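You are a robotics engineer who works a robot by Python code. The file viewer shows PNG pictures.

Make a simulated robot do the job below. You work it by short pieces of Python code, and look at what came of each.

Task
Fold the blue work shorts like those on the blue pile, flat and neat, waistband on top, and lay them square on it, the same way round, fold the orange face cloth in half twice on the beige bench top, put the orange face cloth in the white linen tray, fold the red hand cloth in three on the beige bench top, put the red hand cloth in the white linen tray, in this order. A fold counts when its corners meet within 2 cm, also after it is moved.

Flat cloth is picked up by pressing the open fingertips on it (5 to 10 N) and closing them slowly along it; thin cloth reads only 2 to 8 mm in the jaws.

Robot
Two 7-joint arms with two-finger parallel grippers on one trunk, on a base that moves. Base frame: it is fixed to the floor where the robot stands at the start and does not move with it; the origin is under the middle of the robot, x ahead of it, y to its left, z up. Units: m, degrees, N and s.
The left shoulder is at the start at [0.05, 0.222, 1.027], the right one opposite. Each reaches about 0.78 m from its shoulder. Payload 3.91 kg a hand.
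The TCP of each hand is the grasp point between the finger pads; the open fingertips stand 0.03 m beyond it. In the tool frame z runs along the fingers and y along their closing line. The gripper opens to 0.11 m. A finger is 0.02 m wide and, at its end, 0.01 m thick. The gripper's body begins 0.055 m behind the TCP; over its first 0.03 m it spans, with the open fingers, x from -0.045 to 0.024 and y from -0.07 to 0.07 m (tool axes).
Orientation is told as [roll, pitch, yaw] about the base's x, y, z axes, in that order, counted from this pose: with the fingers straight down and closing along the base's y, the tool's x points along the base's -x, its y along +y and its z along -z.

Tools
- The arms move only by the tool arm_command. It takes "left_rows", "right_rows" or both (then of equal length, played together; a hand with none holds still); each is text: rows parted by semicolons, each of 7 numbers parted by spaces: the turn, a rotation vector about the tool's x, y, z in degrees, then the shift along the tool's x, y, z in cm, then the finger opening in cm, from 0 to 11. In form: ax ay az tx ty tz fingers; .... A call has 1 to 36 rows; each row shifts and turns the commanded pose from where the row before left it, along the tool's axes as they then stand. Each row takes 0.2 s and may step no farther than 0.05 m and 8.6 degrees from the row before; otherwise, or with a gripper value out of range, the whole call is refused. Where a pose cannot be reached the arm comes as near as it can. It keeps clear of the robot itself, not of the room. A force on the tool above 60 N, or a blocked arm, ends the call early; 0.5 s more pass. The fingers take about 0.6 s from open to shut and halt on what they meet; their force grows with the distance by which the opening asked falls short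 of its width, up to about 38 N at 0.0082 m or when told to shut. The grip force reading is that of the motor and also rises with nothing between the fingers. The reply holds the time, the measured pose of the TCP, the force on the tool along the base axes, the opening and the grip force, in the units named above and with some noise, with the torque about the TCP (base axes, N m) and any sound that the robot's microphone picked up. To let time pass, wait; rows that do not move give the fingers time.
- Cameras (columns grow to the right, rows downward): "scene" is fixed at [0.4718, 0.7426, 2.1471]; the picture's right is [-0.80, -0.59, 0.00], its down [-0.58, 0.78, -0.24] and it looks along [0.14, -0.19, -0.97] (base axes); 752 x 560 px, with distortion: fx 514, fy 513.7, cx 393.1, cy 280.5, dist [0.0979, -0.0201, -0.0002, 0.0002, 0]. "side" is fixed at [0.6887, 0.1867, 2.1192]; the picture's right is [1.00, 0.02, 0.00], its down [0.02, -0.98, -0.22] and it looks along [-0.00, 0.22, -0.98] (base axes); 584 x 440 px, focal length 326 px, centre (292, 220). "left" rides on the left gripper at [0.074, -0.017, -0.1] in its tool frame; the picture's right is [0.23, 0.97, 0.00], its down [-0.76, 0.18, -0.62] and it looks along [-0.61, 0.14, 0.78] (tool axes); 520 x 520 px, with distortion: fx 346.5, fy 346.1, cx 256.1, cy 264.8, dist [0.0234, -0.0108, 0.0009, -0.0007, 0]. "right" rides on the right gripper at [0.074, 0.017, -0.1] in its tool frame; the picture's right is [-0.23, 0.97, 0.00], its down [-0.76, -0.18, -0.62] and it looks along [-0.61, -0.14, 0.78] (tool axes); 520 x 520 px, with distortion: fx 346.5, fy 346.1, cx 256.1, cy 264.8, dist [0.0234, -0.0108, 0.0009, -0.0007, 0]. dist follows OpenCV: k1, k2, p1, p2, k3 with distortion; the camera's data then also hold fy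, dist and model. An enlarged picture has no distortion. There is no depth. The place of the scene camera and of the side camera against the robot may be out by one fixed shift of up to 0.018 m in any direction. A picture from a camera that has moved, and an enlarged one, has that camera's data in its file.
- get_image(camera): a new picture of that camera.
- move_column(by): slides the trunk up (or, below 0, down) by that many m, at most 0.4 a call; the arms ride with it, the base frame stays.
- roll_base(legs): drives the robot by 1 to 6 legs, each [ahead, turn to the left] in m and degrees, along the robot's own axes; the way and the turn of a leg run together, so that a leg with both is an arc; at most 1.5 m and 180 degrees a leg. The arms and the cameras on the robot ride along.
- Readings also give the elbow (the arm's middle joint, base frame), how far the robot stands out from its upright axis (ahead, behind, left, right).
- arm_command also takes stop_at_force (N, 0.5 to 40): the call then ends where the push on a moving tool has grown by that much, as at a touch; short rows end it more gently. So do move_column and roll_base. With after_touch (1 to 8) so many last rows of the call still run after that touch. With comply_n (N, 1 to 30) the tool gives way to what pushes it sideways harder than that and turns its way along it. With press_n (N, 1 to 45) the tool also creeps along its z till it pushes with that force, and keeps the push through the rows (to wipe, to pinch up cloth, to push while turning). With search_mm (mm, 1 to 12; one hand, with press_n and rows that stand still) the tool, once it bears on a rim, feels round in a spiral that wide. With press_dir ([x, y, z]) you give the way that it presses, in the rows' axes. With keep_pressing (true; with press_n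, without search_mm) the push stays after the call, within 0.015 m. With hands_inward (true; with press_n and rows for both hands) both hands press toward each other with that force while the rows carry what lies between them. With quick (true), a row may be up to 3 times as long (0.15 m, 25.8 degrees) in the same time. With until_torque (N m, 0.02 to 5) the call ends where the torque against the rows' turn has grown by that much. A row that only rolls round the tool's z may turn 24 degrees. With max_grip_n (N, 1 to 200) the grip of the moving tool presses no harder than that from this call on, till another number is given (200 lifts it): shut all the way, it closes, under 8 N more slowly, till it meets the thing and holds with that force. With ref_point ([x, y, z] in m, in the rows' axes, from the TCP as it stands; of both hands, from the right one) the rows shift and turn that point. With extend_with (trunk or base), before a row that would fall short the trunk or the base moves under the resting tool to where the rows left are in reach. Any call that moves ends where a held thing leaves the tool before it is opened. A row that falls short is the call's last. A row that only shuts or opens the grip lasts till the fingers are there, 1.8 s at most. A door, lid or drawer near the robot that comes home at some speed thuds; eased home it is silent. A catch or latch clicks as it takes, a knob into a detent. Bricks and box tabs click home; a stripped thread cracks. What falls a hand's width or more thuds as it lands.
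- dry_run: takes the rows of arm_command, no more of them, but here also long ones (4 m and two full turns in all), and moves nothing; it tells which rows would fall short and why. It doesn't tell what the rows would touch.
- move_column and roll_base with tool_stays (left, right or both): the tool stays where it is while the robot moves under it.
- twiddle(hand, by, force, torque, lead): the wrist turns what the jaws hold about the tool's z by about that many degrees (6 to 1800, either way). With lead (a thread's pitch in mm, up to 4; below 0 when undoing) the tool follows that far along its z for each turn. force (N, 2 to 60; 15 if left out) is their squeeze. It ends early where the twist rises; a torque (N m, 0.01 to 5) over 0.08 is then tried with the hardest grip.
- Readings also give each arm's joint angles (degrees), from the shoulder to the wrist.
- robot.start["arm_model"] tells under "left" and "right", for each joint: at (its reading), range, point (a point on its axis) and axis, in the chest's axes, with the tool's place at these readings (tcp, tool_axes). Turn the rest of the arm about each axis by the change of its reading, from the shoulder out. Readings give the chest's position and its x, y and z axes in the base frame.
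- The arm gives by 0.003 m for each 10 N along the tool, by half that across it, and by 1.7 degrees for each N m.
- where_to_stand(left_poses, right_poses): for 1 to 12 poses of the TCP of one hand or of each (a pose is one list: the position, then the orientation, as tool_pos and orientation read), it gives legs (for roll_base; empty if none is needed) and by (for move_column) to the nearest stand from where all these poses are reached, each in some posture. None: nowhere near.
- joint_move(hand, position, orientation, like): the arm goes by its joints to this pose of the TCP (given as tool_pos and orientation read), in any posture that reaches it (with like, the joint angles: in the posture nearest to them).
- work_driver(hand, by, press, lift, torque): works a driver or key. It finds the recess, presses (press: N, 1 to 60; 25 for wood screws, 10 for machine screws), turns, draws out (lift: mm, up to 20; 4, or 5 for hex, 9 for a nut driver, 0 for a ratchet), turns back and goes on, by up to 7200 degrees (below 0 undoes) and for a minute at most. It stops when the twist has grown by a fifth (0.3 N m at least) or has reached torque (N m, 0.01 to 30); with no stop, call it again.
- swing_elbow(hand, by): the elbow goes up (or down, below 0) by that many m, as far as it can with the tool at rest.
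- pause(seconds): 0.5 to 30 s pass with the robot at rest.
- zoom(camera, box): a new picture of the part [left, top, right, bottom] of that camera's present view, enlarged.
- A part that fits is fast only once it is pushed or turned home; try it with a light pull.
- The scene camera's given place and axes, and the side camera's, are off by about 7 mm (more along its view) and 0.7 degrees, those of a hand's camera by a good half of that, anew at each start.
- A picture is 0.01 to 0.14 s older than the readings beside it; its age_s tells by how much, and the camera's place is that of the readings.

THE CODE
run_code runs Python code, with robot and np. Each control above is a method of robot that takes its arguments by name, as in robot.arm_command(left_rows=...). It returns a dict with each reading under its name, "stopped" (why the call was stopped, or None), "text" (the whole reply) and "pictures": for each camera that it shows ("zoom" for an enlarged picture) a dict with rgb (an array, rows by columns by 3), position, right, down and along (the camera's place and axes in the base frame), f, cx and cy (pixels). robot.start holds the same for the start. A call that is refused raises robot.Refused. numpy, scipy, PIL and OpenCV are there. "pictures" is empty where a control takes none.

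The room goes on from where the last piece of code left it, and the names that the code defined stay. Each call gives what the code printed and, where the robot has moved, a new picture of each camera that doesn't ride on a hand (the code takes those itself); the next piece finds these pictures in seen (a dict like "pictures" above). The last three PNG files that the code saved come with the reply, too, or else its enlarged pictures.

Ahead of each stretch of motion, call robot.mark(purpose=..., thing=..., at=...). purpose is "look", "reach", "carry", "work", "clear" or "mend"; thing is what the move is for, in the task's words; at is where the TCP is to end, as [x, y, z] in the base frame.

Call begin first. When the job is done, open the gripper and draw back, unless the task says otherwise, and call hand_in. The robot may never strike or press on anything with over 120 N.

Request:
begin()

```text
The code runs in /workdir/runs/start0.
time_s: 0.0
left_tool_pos: [0.315, 0.2526, 1.128]
left_orientation: [-0.1, 0.2, 0.2]
left_contact_force: [0.0, 0.0, 0.0]
left_torque: [0.0, 0.0, 0.0]
left_width: 0.1099
left_grasp_force: 0.1
left_joint angles: [-8.6, 134.6, 44.0, 103.1, -38.4, 102.5, -139.1]
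left_elbow: [0.097, 0.424, 1.241]
right_tool_pos: [0.4014, -0.0388, 1.0945]
right_orientation: [0.0, 0.0, 0.0]
right_contact_force: [0.0, 0.0, 0.0]
right_torque: [0.0, 0.0, 0.0]
right_width: 0.1099
right_grasp_force: 0.1
right_joint angles: [135.4, 15.7, -103.3, 80.5, -47.3, 98.0, -117.4]
right_elbow: [0.258, -0.284, 1.231]
trunk travel left (down, up): [-0.269, 0.214]
robot x, y, heading: [-0.0012, 0.0004, 0.2]
stands out: [0.45, 0.29, 0.5, 0.35]
chest position: [-0.0, 0.0, 1.0266]
chest axes: [[1.0, 0.0, 0.0], [0.0, 1.0, 0.0], [0.0, 0.0, 1.0]]
at 0 s; pictures: scene, side
```

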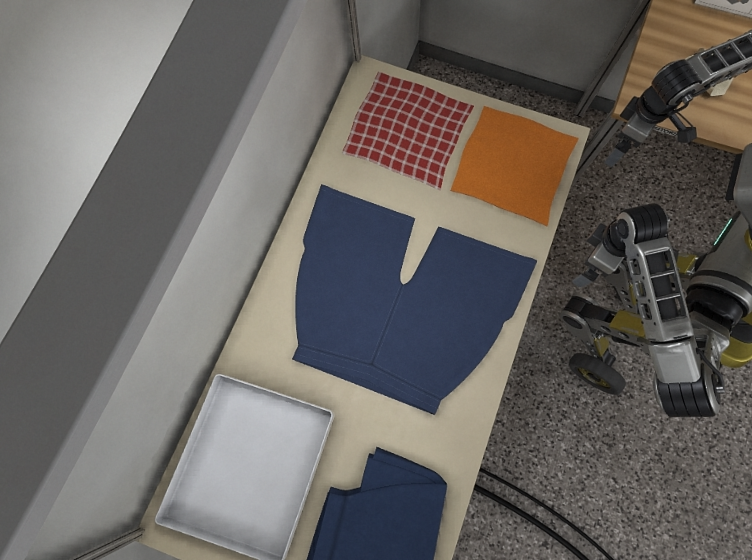

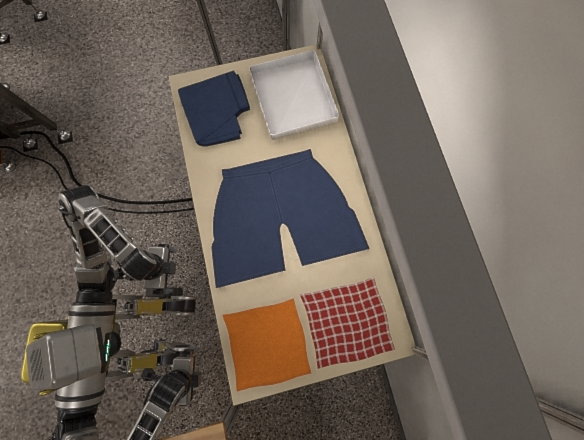

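```python
print(robot.start.keys())
for k,v in robot.start['pictures'].items():
    print(k,{a:(b if a!='rgb' else b.shape) for a,b in v.items()})
print(robot.start['arm_model'])
from PIL import Image
z1=robot.zoom(camera='side',box=[160,40,350,183])
z2=robot.zoom(camera='scene',box=[280,410,480,560])
z3=robot.zoom(camera='side',box=[190,130,400,300])
for z in (z1,z2,z3):
    p=z['pictures']['zoom']; print({a:(b if a!='rgb' else b.shape) for a,b in p.items()})
```

```text
dict_keys(['stopped', 'text', 'time_s', 'left_tool_pos', 'left_orientation', 'left_contact_force', 'left_torque', 'left_width', 'left_grasp_force', 'left_joint angles', 'left_elbow', 'right_tool_pos', 'right_orientation', 'right_contact_force', 'right_torque', 'right_width', 'right_grasp_force', 'right_joint angles', 'right_elbow', 'trunk travel left (down, up)', 'robot x, y, heading', 'stands out', 'chest position', 'chest axes', 'pictures', 'arm_model'])
scene {'position': array([0.4718, 0.7426, 2.1471]), 'right': array([-0.8042, -0.5944,  0.    ]), 'down': array([-0.5773,  0.781 , -0.2382]), 'along': array([ 0.1416, -0.1916, -0.9712]), 'f': 514.0, 'cx': 393.1, 'cy': 280.5, 'fy': 513.7, 'dist': array([ 0.0979, -0.0201, -0.0002,  0.0002,  0.    ]), 'model': 'radial', 'age_s': 0.054, 'rgb': (560, 752, 3)}
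right {'position': array([ 0.3269, -0.022 ,  1.1939]), 'right': array([ 2.259e-01,  9.741e-01, -1.000e-04]), 'down': array([ 0.762 , -0.1767,  0.6229]), 'along': array([ 0.6069, -0.1407, -0.7823]), 'f': 346.5, 'cx': 256.1, 'cy': 264.8, 'fy': 346.1, 'dist': array([ 0.0234, -0.0108,  0.0009, -0.0007,  0.    ]), 'model': 'radial', 'age_s': 0.036, 'rgb': (520, 520, 3)}
left {'position': array([0.2412, 0.235 , 1.2275]), 'right': array([-2.31e-01,  9.73e-01, -9.00e-04]), 'down': array([0.7635, 0.1819, 0.6195]), 'along': array([ 0.6029,  0.1425, -0.785 ]), 'f': 346.5, 'cx': 256.1, 'cy': 264.8, 'fy': 346.1, 'dist': array([ 0.0234, -0.0108,  0.0009, -0.0007,  0.    ]), 'model': 'radial', 'age_s': 0.038, 'rgb': (520, 520, 3)}
side {'position': array([0.6887, 0.1867, 2.1192]), 'right': array([0.9998, 0.0184, 0.    ]), 'down': array([ 0.018 , -0.9753, -0.2202]), 'along': array([-0.0041,  0.2202, -0.9754]), 'f': 325.6, 'cx': 292.0, 'cy': 220.0, 'age_s': 0.033, 'rgb': (440, 584, 3)}
{'left': {'at': [-8.57, 134.57, 44.0, 103.1, -38.43, 102.53, -139.11], 'range': [[-66.0, 170.0], [-23.0, 147.0], [-147.0, 147.0], [2.0, 144.0], [-164.0, 164.0], [-115.0, 115.0], [-172.0, 172.0]], 'point': [[0.05, 0.1578, 0.0], [0.05, 0.2222, 0.0], [0.0593, 0.2858, 0.062], [0.0968, 0.4245, 0.2142], [0.1707, 0.3775, 0.2492], [0.3158, 0.2529, 0.2913], [0.3156, 0.2528, 0.2363]], 'axis': [[0.0, -1.0, 0.0], [0.9888, 0.0, -0.149], [-0.1046, -0.7124, -0.694], [0.6105, 0.5049, -0.6102], [-0.741, 0.6362, -0.2149], [0.6521, 0.7581, -0.0041], [0.0042, 0.0018, 1.0]], 'slides': [False, False, False, False, False, False, False], 'tcp': [0.315, 0.2526, 0.1013], 'tool_axes': [[-1.0, -0.0033, 0.0042], [-0.0033, 1.0, -0.0018], [-0.0042, -0.0018, -1.0]]}, 'right': {'at': [135.38, 15.65, -103.26, 80.49, -47.28, 97.97, -117.37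], 'range': [[-66.0, 170.0], [-23.0, 147.0], [-147.0, 147.0], [2.0, 144.0], [-164.0, 164.0], [-115.0, 115.0], [-172.0, 172.0]], 'point': [[0.05, -0.1578, 0.0], [0.05, -0.2222, 0.0], [0.1104, -0.2463, 0.0612], [0.2582, -0.2838, 0.2045], [0.3123, -0.2111, 0.2307], [0.4014, -0.0388, 0.2579], [0.4014, -0.0388, 0.2029]], 'axis': [[0.0, -1.0, 0.0], [0.7118, 0.0, -0.7024], [0.6763, -0.2698, 0.6854], [-0.6493, 0.2209, 0.7277], [0.4547, 0.8798, 0.1387], [-0.8884, 0.4591, 0.0003], [-0.0002, 0.0003, -1.0]], 'slides': [False, False, False, False, False, False, False], 'tcp': [0.4014, -0.0388, 0.0679], 'tool_axes': [[-1.0, -0.0007, 0.0002], [-0.0007, 1.0, 0.0003], [-0.0002, 0.0003, -1.0]]}}
{'position': array([0.6887, 0.1867, 2.1192]), 'right': array([0.9998, 0.0184, 0.    ]), 'down': array([ 0.018 , -0.9753, -0.2202]), 'along': array([-0.0041,  0.2202, -0.9754]), 'f': 1000.9, 'cx': 405.7, 'cy': 553.5, 'age_s': 0.033, 'rgb': (440, 584, 3)}
{'position': array([0.4718, 0.7426, 2.1471]), 'right': array([-0.8042, -0.5944,  0.    ]), 'down': array([-0.5773,  0.781 , -0.2382]), 'along': array([ 0.1416, -0.1916, -0.9712]), 'f': 1951.0, 'cx': 424.8, 'cy': -480.6, 'age_s': 0.054, 'rgb': (561, 752, 3)}
{'position': array([0.6887, 0.1867, 2.1192]), 'right': array([0.9998, 0.0184, 0.    ]), 'down': array([ 0.018 , -0.9753, -0.2202]), 'along': array([-0.0041,  0.2202, -0.9754]), 'f': 842.8, 'cx': 284.2, 'cy': 232.9, 'age_s': 0.033, 'rgb': (440, 584, 3)}
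at 0 s; pictures: 002_zoom.png, 003_zoom.png, 004_zoom.png
```

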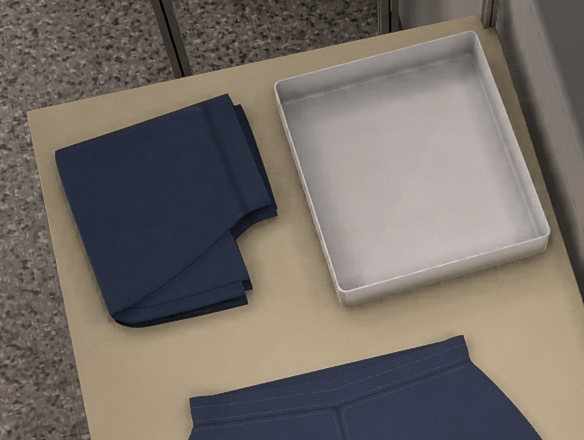

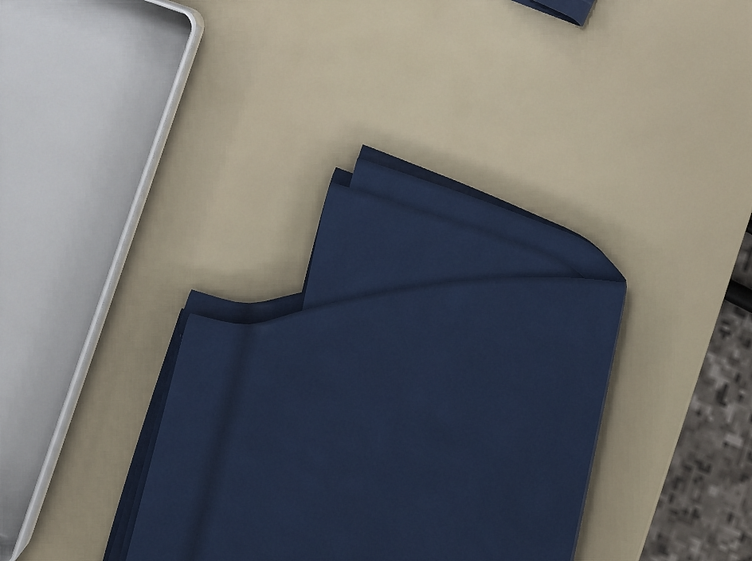

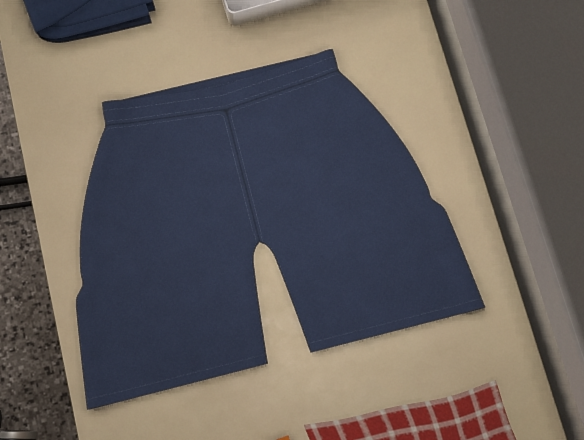

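```python
import cv2
def save(p,name,gain=1.0,gam=1.0,scale=1):
    a=p['rgb'].astype(float)/255
    a=np.clip(a*gain,0,1)**gam
    im=Image.fromarray((a*255).astype(np.uint8))
    if scale!=1: im=im.resize((int(im.width*scale),int(im.height*scale)),Image.BICUBIC)
    im.save(name)
zp=robot.zoom(camera='side',box=[165,62,285,152])['pictures']['zoom']
save(zp,'pile_side.png',2.0,0.8,1.5)
zq=robot.zoom(camera='scene',box=[290,430,464,560])['pictures']['zoom']
save(zq,'pile_scene.png',2.0,0.8,1.3)
S=robot.start['pictures']
Image.fromarray(np.hstack([S['left']['rgb'],S['right']['rgb']])).save('hands.png')
```

```text
at 0 s; pictures: pile_side.png, pile_scene.png, hands.png
```

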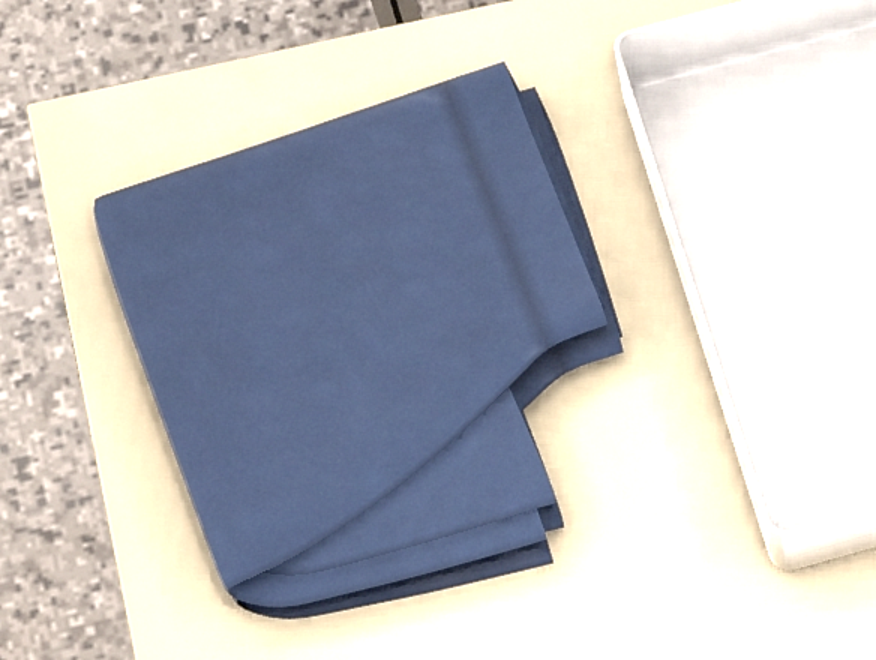

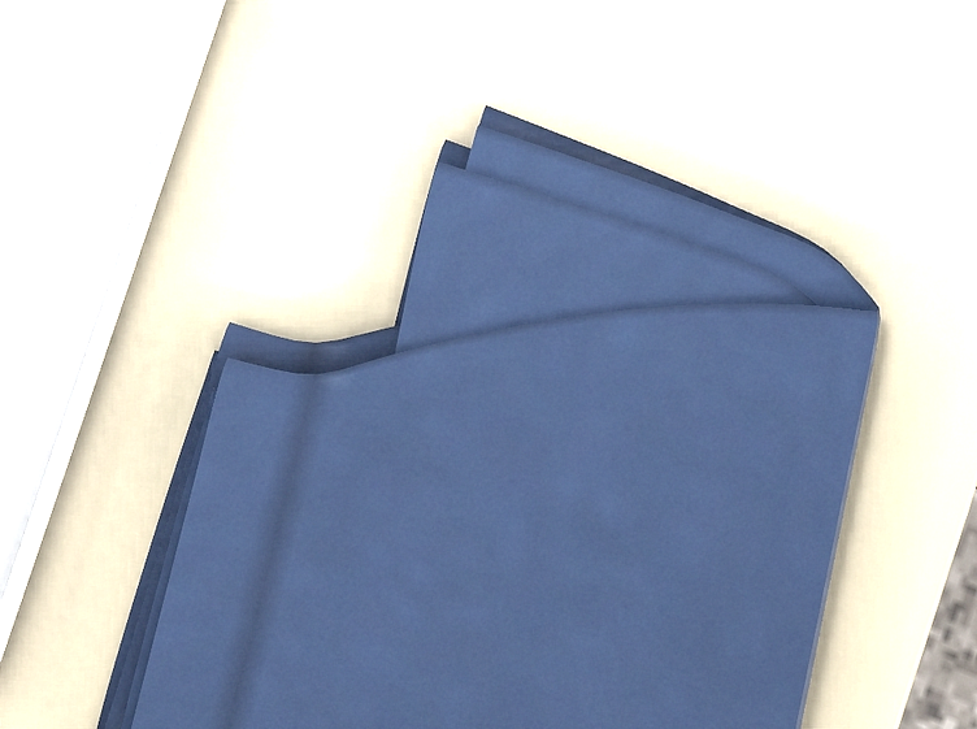

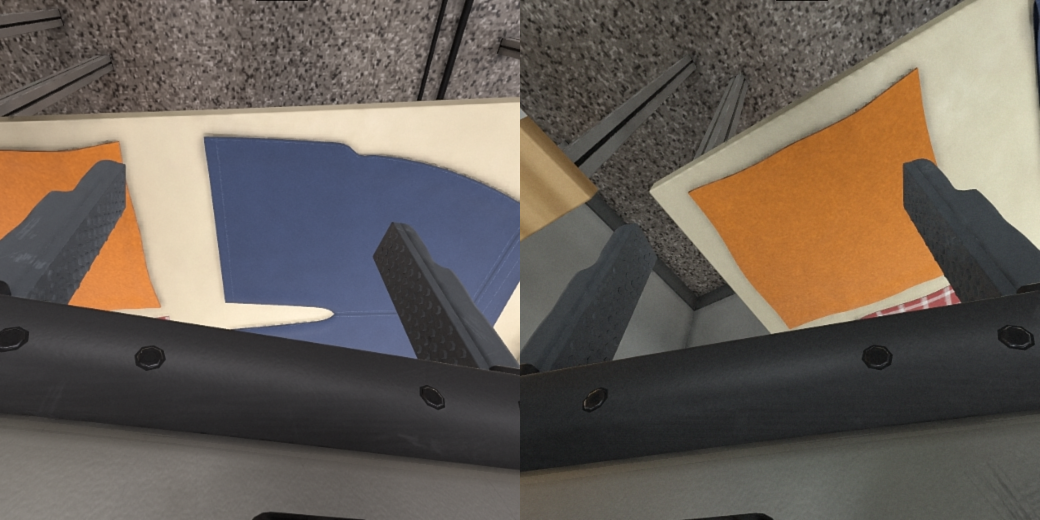

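```python
from scipy.optimize import least_squares
from scipy.spatial.transform import Rotation as Rot
def ray(p,u,v):
    f=p['f'];fy=p.get('fy',f)
    if 'dist' in p and p['dist'] is not None:
        K=np.array([[f,0,p['cx']],[0,fy,p['cy']],[0,0,1.]])
        x,y=cv2.undistortPoints(np.array([[[u,v]]],float),K,np.array(p['dist'],float))[0,0]
    else: x,y=(u-p['cx'])/f,(v-p['cy'])/fy
    d=x*np.array(p['right'])+y*np.array(p['down'])+np.array(p['along'])
    return np.array(p['position'],float),d/np.linalg.norm(d)
def onz(p,u,v,z):
    o,d=ray(p,u,v); return o+d*(z-o[2])/d[2]
def proj(p,P):
    P=np.atleast_2d(np.array(P,float))-np.array(p['position'])
    x=P@p['right']/(P@p['along']); y=P@p['down']/(P@p['along'])
    if 'dist' in p and p['dist'] is not None:
        k1,k2,p1,p2,k3=p['dist']; r2=x*x+y*y; s=1+k1*r2+k2*r2**2+k3*r2**3
        x,y=x*s+2*p1*x*y+p2*(r2+2*x*x),y*s+p1*(r2+2*y*y)+2*p2*x*y
    return np.c_[p['f']*x+p['cx'],p.get('fy',p['f'])*y+p['cy']]
def tri(obs):
    A=np.zeros((3,3));b=np.zeros(3);R=[]
    for p,u,v in obs:
        o,d=ray(p,u,v);M=np.eye(3)-np.outer(d,d);A+=M;b+=M@o;R.append((o,M))
    X=np.linalg.solve(A,b)
    return X,[round(float(np.linalg.norm(M@(X-o))),4) for o,M in R]
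np.set_printoptions(precision=4,suppress=True,linewidth=160)
sc,sd,L0,R0=S['scene'],S['side'],S['left'],S['right']
pts={'waist near':[(sc,437,414),(sd,223,169)],
'waist far':[(sc,292,358),(sd,311,149)],
'hem near out':[(sc,537,261),(sd,216,288),(L0,204,136)],
'hem near in':[(sc,438,227),(sd,285,270),(L0,226,302)],
'hem far in':[(sc,415,218),(sd,302,265)],
'hem far out':[(sc,321,184),(sd,370,249)],
'crotch':[(sc,403,283),(sd,283,223),(L0,334,314)],
'or near L':[(sc,548,225),(sd,223,314),(L0,119,142),(R0,398,68)],
'or near R':[(sc,578,138),(sd,237,390),(R0,170,191)],
'or far R':[(sc,484,107),(sd,311,373),(R0,269,329)],
'or far L':[(sc,451,190),(sd,295,299),(L0,160,307)],
'bench near R':[(sc,590,127),(sd,233,404),(R0,130,190)]}
for k,o in pts.items(): print(k,*tri(o))
print(tri([(L0,119,142),(R0,398,68)]))
a=robot.zoom(camera='scene',box=[330,50,600,250])['pictures']['zoom']
b=robot.zoom(camera='scene',box=[240,170,580,424])['pictures']['zoom']
c=robot.zoom(camera='side',box=[215,262,415,412])['pictures']['zoom']
Z0={'sc_cl':a,'sc_sh':b,'sd_cl':c,'sd_sh':z3['pictures']['zoom'],'sd_pile':z1['pictures']['zoom'],'sc_pile':z2['pictures']['zoom'],'zp':zp,'zq':zq}
```

```text
waist near [0.3811 0.693  0.8231] [0.0066, 0.0066]
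waist far [0.7571 0.7993 0.8073] [0.003, 0.003]
hem near out [0.3882 0.204  0.8053] [0.0002, 0.0016, 0.0016]
hem near in [0.659 0.28  0.801] [0.0009, 0.0018, 0.0011]
hem far in [0.7258 0.2987 0.8043] [0.001, 0.001]
hem far out [1.0036 0.3701 0.7894] [0.0019, 0.0019]
crotch [0.6437 0.4694 0.8033] [0.0026, 0.0027, 0.0016]
or near L [0.4206 0.1026 0.8018] [0.0035, 0.0016, 0.0033, 0.0018]
or near R [ 0.4924 -0.1667  0.8054] [0.0014, 0.0016, 0.0016]
or far R [ 0.7655 -0.1001  0.8034] [0.005, 0.0023, 0.0034]
or far L [0.6976 0.169  0.7995] [0.0044, 0.0046, 0.0033]
bench near R [ 0.4815 -0.2139  0.8055] [0.0036, 0.0023, 0.002]
(array([0.4226, 0.1035, 0.795 ]), [0.0014, 0.0014])
at 0 s; pictures: 007_zoom.png, 008_zoom.png, 009_zoom.png
```

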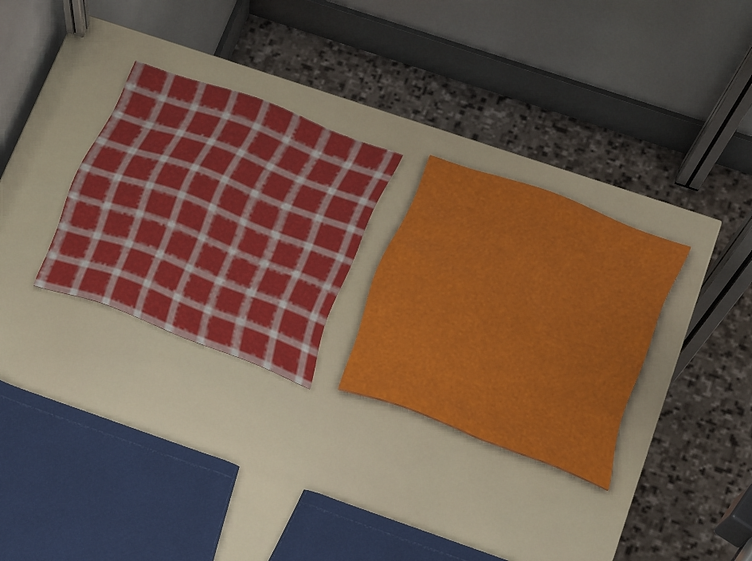

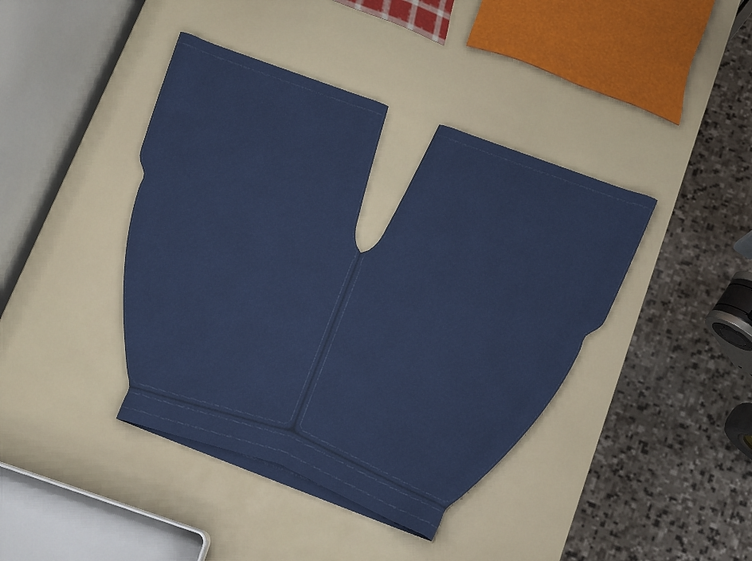

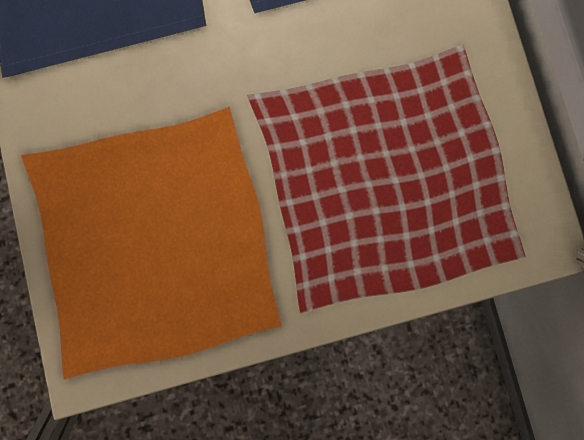

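```python
ZB=0.80
O={'w_n':[('sc_sh',433,541),('sd_sh',103,101)],
'w_f':[('sc_sh',117,418),('sd_sh',332,49)],
'h_no':[('sc_sh',657,200),('sd_sh',87,409)],
'h_ni':[('sc_sh',440,125),('sd_sh',267,363)],
'h_fi':[('sc_sh',388,106),('sd_sh',311,352)],
'h_fo':[('sc_sh',181,32),('sd_sh',484,307)],
'crotch':[('sc_sh',361,253),('sd_sh',261,242)],
'o_nl':[('sc_cl',610,490),('sd_cl',22,155)],
'o_nr':[('sc_cl',690,247),('sd_cl',64,379)],
'o_fr':[('sc_cl',430,156),('sd_cl',281,326)],
'o_fl':[('sc_cl',339,389),('sd_cl',230,106)],
'r_nl':[('sc_cl',311,388),('sd_cl',247,95)],
'r_nr':[('sc_cl',403,155),('sd_cl',300,313)],
'r_fr':[('sc_cl',135,62),('sd_cl',525,257)],
'r_fl':[('sc_cl',34,286),('sd_cl',464,44)],
'b_nr':[('sc_cl',721,221),('sd_cl',54,419)],
'p_w':[('zq',227/1.3,358/1.3),('zp',606/1.5,326/1.5)],
'p_w2':[('zq',230/1.3,323/1.3),('zp',623/1.5,352/1.5)],
'p_h1':[('zq',437/1.3,162/1.3),('zp',555/1.5,504/1.5)],
'p_h2':[('zq',478/1.3,126/1.3),('zp',545/1.5,539/1.5)],
'p_h3':[('zq',446/1.3,140/1.3),('zp',564/1.5,527/1.5)],
'p_h4':[('zq',486/1.3,106/1.3),('zp',552/1.5,562/1.5)],
'p_f':[('zq',879/1.3,309/1.3),('zp',229/1.5,589/1.5)],
}
for k,o in O.items():
    ob=[(Z0[c],u,v) for c,u,v in o]
    print(k,*tri(ob),'|',onz(*ob[0],ZB)[:2],onz(*ob[1],ZB)[:2])
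def ortho(p,x0,x1,y0,y1,z,res=0.002):
    # picture: right = +x, up = +y
    xs=np.arange(x0,x1,res);ys=np.arange(y1,y0,-res)
    X,Y=np.meshgrid(xs,ys);P=np.c_[X.ravel(),Y.ravel(),np.full(X.size,z)]
    uv=proj(p,P).astype(np.float32)
    im=cv2.remap(p['rgb'],uv[:,0].reshape(X.shape),uv[:,1].reshape(X.shape),cv2.INTER_CUBIC)
    im=np.ascontiguousarray(im)
    for x in np.arange(np.ceil(x0*10)/10,x1,0.1):
        c=int((x-x0)/res);cv2.line(im,(c,0),(c,im.shape[0]),(0,255,0),1);cv2.putText(im,'%.1f'%x,(c+2,12),0,0.4,(255,255,0),1)
    for y in np.arange(np.ceil(y0*10)/10,y1,0.1):
        r=int((y1-y)/res);cv2.line(im,(0,r),(im.shape[1],r),(0,255,0),1);cv2.putText(im,'%.1f'%y,(2,r-2),0,0.4,(255,255,0),1)
    return im
Image.fromarray(np.hstack([ortho(sd,0,1.3,-0.4,1.5,ZB),ortho(sc,0,1.3,-0.4,1.5,ZB)])).save('o.png')
```

```text
w_n [0.379  0.6959 0.8179] [0.003, 0.003] | [0.3749 0.6941] [0.3776 0.7039]
w_f [0.7552 0.8012 0.8038] [0.0028, 0.0028] | [0.7533 0.8004] [0.7579 0.8042]
h_no [0.388  0.2025 0.8057] [0.0006, 0.0006] | [0.3883 0.2005] [0.3861 0.2023]
h_ni [0.6597 0.2775 0.7941] [0.0005, 0.0005] | [0.6585 0.2793] [0.6603 0.2772]
h_fi [0.7276 0.2956 0.7933] [0.001, 0.001] | [0.7254 0.2975] [0.7283 0.2954]
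h_fo [1.0003 0.3714 0.7922] [0.0013, 0.0013] | [0.9959 0.3732] [0.9997 0.3708]
crotch [0.6439 0.4696 0.7928] [0.0023, 0.0023] | [0.6408 0.4703] [0.6463 0.4689]
o_nl [0.4183 0.1006 0.7984] [0.0009, 0.0009] | [0.4175 0.101 ] [0.4195 0.1011]
o_nr [ 0.492  -0.171   0.8005] [0.0012, 0.0012] | [ 0.493  -0.1707] [ 0.4908 -0.1716]
o_fr [ 0.7678 -0.1061  0.7891] [0.0009, 0.0009] | [ 0.7662 -0.099 ] [ 0.7663 -0.1041]
o_fl [0.695  0.1693 0.7933] [0.0011, 0.0011] | [0.6928 0.1717] [0.696  0.1698]
r_nl [0.7182 0.1844 0.7918] [0.0008, 0.0008] | [0.7159 0.1875] [0.7187 0.1847]
r_nr [ 0.7919 -0.0904  0.7885] [0.0004, 0.0004] | [ 0.7895 -0.0832] [ 0.7907 -0.0881]
r_fr [ 1.091  -0.0182  0.7773] [0.0, 0.0] | [ 1.0808 -0.0056] [ 1.0842 -0.0148]
r_fl [1.0167 0.2583 0.7826] [0.0025, 0.0025] | [1.0072 0.2639] [1.0148 0.2582]
b_nr [ 0.4816 -0.2185  0.7961] [0.0015, 0.0015] | [ 0.4829 -0.2149] [ 0.4808 -0.218 ]
p_w [0.478  0.9877 0.8276] [0.0018, 0.0018] | [0.4764 0.9922] [0.4752 1.0056]
p_w2 [0.4863 0.9787 0.8136] [0.0025, 0.0025] | [0.4841 0.9802] [0.4865 0.9879]
p_h1 [0.4533 0.8721 0.8235] [0.001, 0.001] | [0.452 0.874] [0.45   0.8849]
p_h2 [0.4482 0.85   0.8221] [0.0012, 0.0012] | [0.4466 0.8513] [0.4452 0.8617]
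p_h3 [0.4563 0.8642 0.8097] [0.0019, 0.0019] | [0.4544 0.8644] [0.4563 0.8699]
p_h4 [0.4503 0.8425 0.8075] [0.0014, 0.0014] | [0.4488 0.8425] [0.4503 0.8467]
p_f [0.2682 0.807  0.8376] [0.0012, 0.0012] | [0.2612 0.8084] [0.257  0.8255]
at 0 s; pictures: o.png
```

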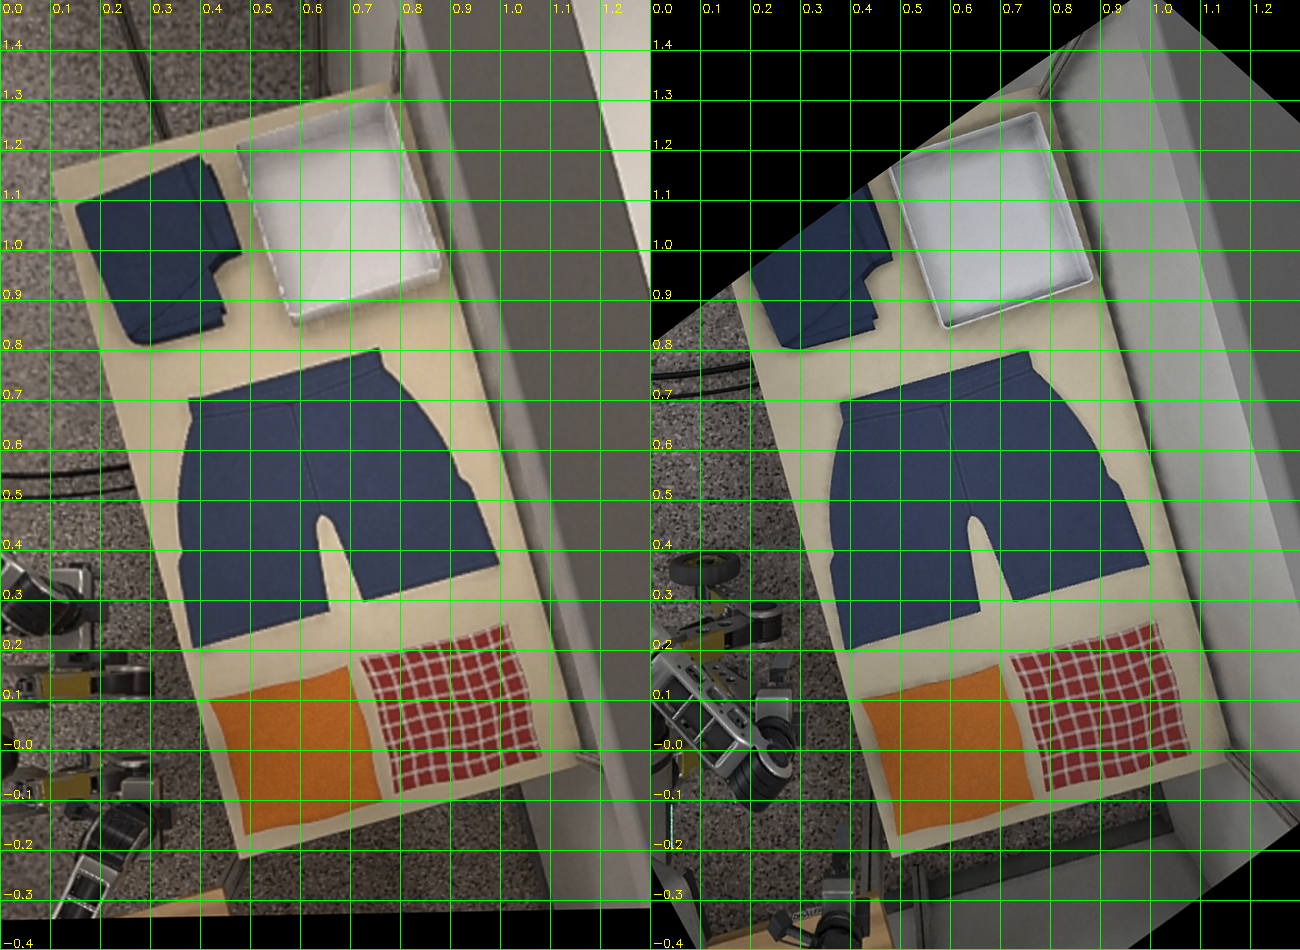

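```python
a=robot.zoom(camera='side',box=[0,160,260,440])['pictures']['zoom'];save(a,'a.png',1.4,0.8,1.6)
b=robot.zoom(camera='scene',box=[470,0,752,560])['pictures']['zoom'];save(b,'b.png',1.4,0.8,1.6)
c=robot.zoom(camera='side',box=[0,0,260,230])['pictures']['zoom'];save(c,'c.png',1.4,0.8,1.6)
```

```text
at 0 s; pictures: a.png, b.png, c.png
```

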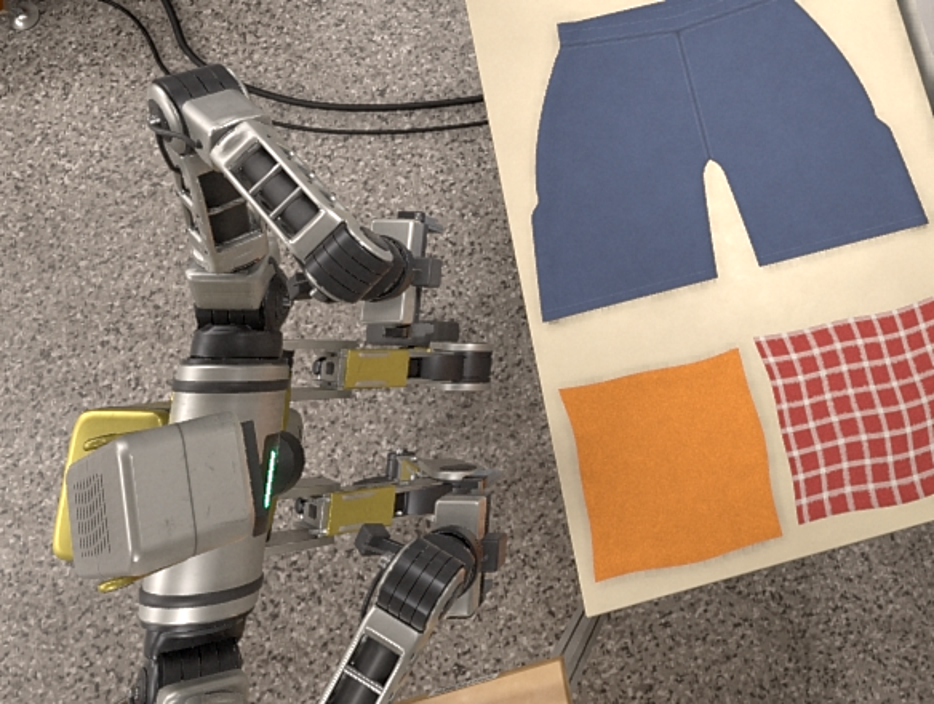

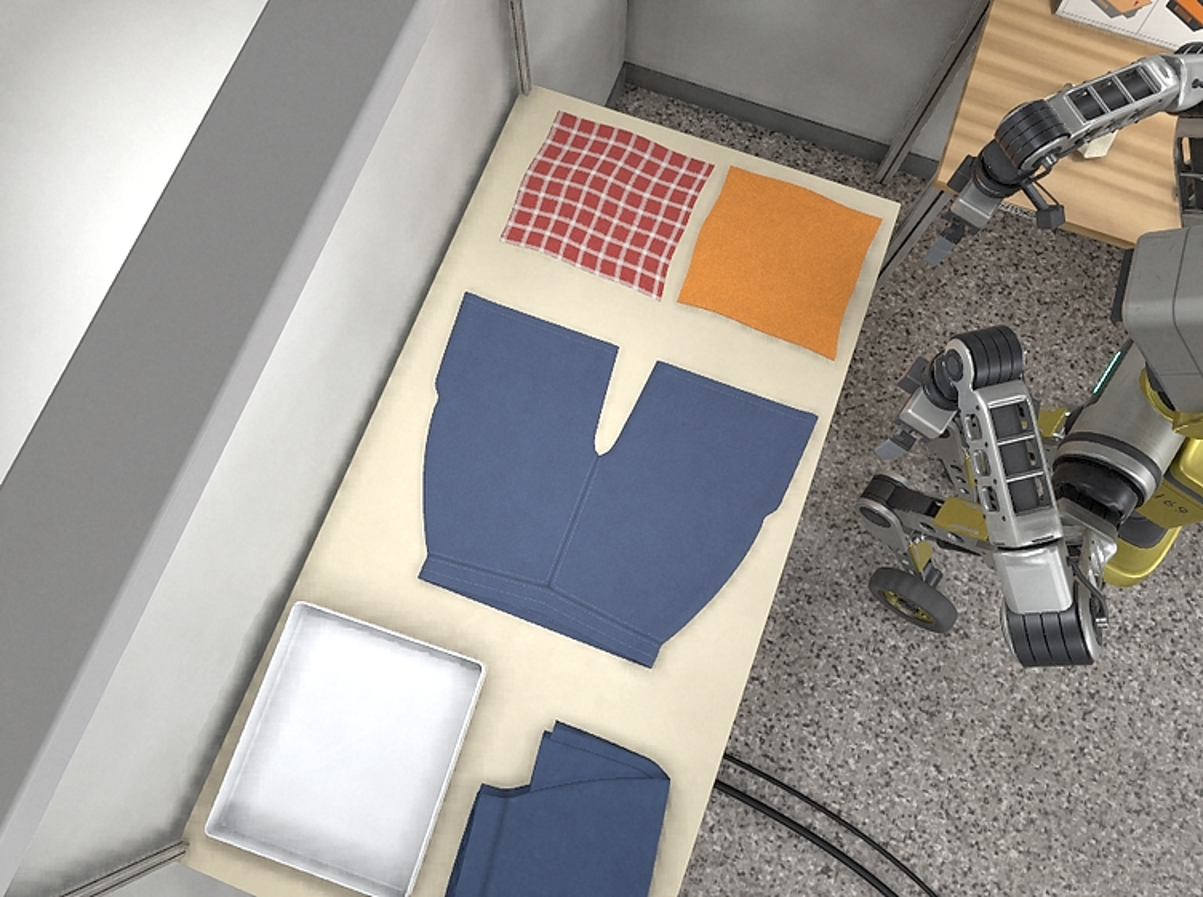

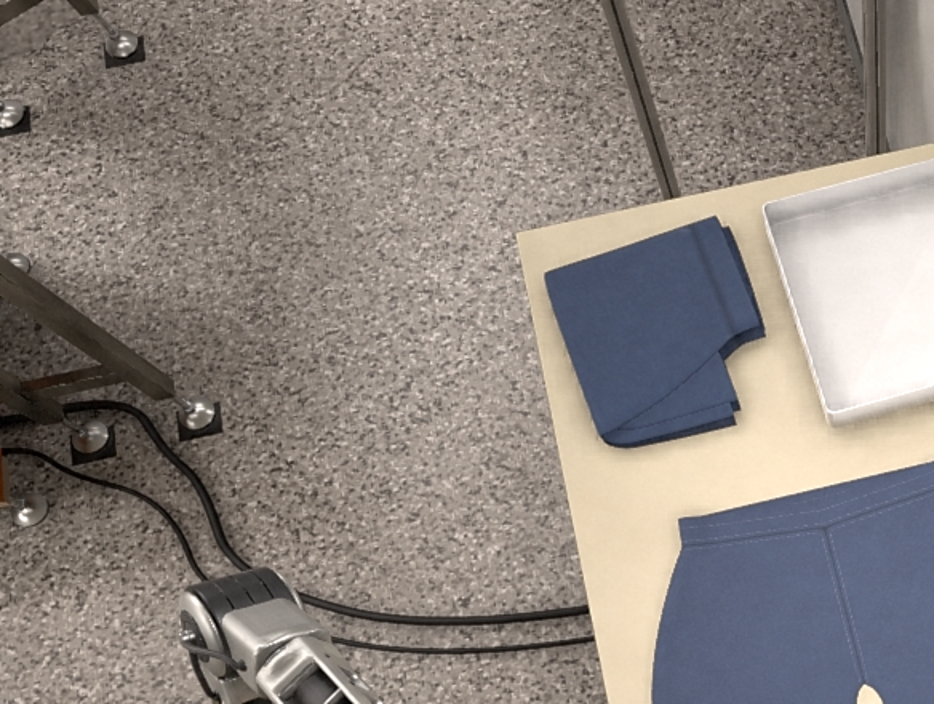

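```python
za=robot.zoom(camera='left',box=[0,0,520,330])['pictures']['zoom']; save(za,'a.png',1.2,0.8,1.8)
zb=robot.zoom(camera='right',box=[0,0,520,330])['pictures']['zoom']; save(zb,'b.png',1.2,0.8,1.8)
zc=robot.zoom(camera='side',box=[40,270,220,410])['pictures']['zoom']
im=np.ascontiguousarray((np.clip(zc['rgb']/255*1.4,0,1)**0.8*255).astype(np.uint8))
im=cv2.resize(im,None,fx=2,fy=2,interpolation=cv2.INTER_CUBIC)
for x in (0.1,0.15,0.2,0.25):
    uv=(proj(zc,[[x,-0.2,0.78],[x,0.2,0.78]])*2).astype(int); cv2.line(im,tuple(uv[0]),tuple(uv[1]),(0,255,0),1); cv2.putText(im,str(x),tuple(uv[0]),0,0.5,(0,255,0),1)
Image.fromarray(im).save('c.png')
print(za['rgb'].shape,zb['rgb'].shape)
TH=np.radians(15.4);B0=np.array([0.482,-0.216]);U=np.array([np.cos(TH),np.sin(TH)]);V=np.array([-np.sin(TH),np.cos(TH)])
def tob(P):
    P=np.array(P,float);q=P[...,:2]-B0;return np.concatenate([(q@U)[...,None],(q@V)[...,None],P[...,2:]],-1)
def frb(Q):
    Q=np.array(Q,float);return np.concatenate([B0+Q[...,:1]*U+Q[...,1:2]*V,Q[...,2:]],-1)
for k,o in O.items():
    ob=[(Z0[c],u,v) for c,u,v in o]; print(k,tob(tri(ob)[0]))
print('rail',tob(onz(c,672/1.6,197/1.6,0)),tob(onz(c,610/1.6,0,0)))
print('stand',tob(onz(c,200/1.6,415/1.6,0)),tob(onz(c,123/1.6,45/1.6,0)))
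print('cable',tob(onz(c,585/1.6,610/1.6,0)),tob(onz(c,300/1.6,597/1.6,0)),tob(onz(c,585/1.6,640/1.6,0)))
print('robot',tob([0,0,0]))
print('knee',tri([(sc,575,316),(sd,188,303)]),'wheel',onz(sc,597,372,0.1))
def plane(p,a,b):
    o,d=ray(p,*a);_,e=ray(p,*b);n=np.cross(d,e);return n,n@o
for la,lb in [(((296,0),(0,521)),((322,0),(478,440)))]:
    n1,d1=plane(sc,(250,90),(100,357));n2,d2=plane(sd,*lb)
    for y in (0,0.8):
        print('wall',tob(np.linalg.solve(np.array([n1,n2,[0,1,0]]),[d1,d2,y])))
```

```text
(520, 520, 3) (520, 520, 3)
w_n [0.1429 0.9065 0.8179]
w_f [0.5335 0.9081 0.8038]
h_no [0.0205 0.4284 0.8057]
h_ni [0.3024 0.4286 0.7941]
h_fi [0.3726 0.428  0.7933]
h_fo [0.6556 0.4287 0.7922]
crotch [0.3381 0.618  0.7928]
o_nl [0.0227 0.3222 0.7984]
o_nr [0.0216 0.0408 0.8005]
o_fr [0.3047 0.03   0.7891]
o_fl [0.3076 0.3149 0.7933]
r_nl [0.334  0.3233 0.7918]
r_nr [0.3322 0.0388 0.7885]
r_fr [0.6397 0.029  0.7773]
r_fl [0.6414 0.3153 0.7826]
b_nr [-0.0011 -0.0023  0.7961]
p_w [0.3158 1.1616 0.8276]
p_w2 [0.3214 1.1507 0.8136]
p_h1 [0.2613 1.0567 0.8235]
p_h2 [0.2505 1.0367 0.8221]
p_h3 [0.262  1.0482 0.8097]
p_h4 [0.2505 1.0289 0.8075]
p_f [0.0655 1.043  0.8376]
rail [0.1953 2.0876 0.    ] [0.1575 2.6984 0.    ]
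stand [-0.9796  1.7893  0.    ] [-1.0676  2.8689  0.    ]
cable [-0.2013  1.1055  0.    ] [-0.8083  1.2917  0.    ] [-0.2137  1.038   0.    ]
robot [-0.4073  0.3362  0.    ]
knee (array([0.1551, 0.1291, 0.3954]), [0.0008, 0.0008]) wheel [-0.0801  0.1634  0.1   ]
wall [0.5011 0.086  1.6265]
wall [0.3842 0.948  1.8927]
at 0 s; pictures: a.png, b.png, c.png
```

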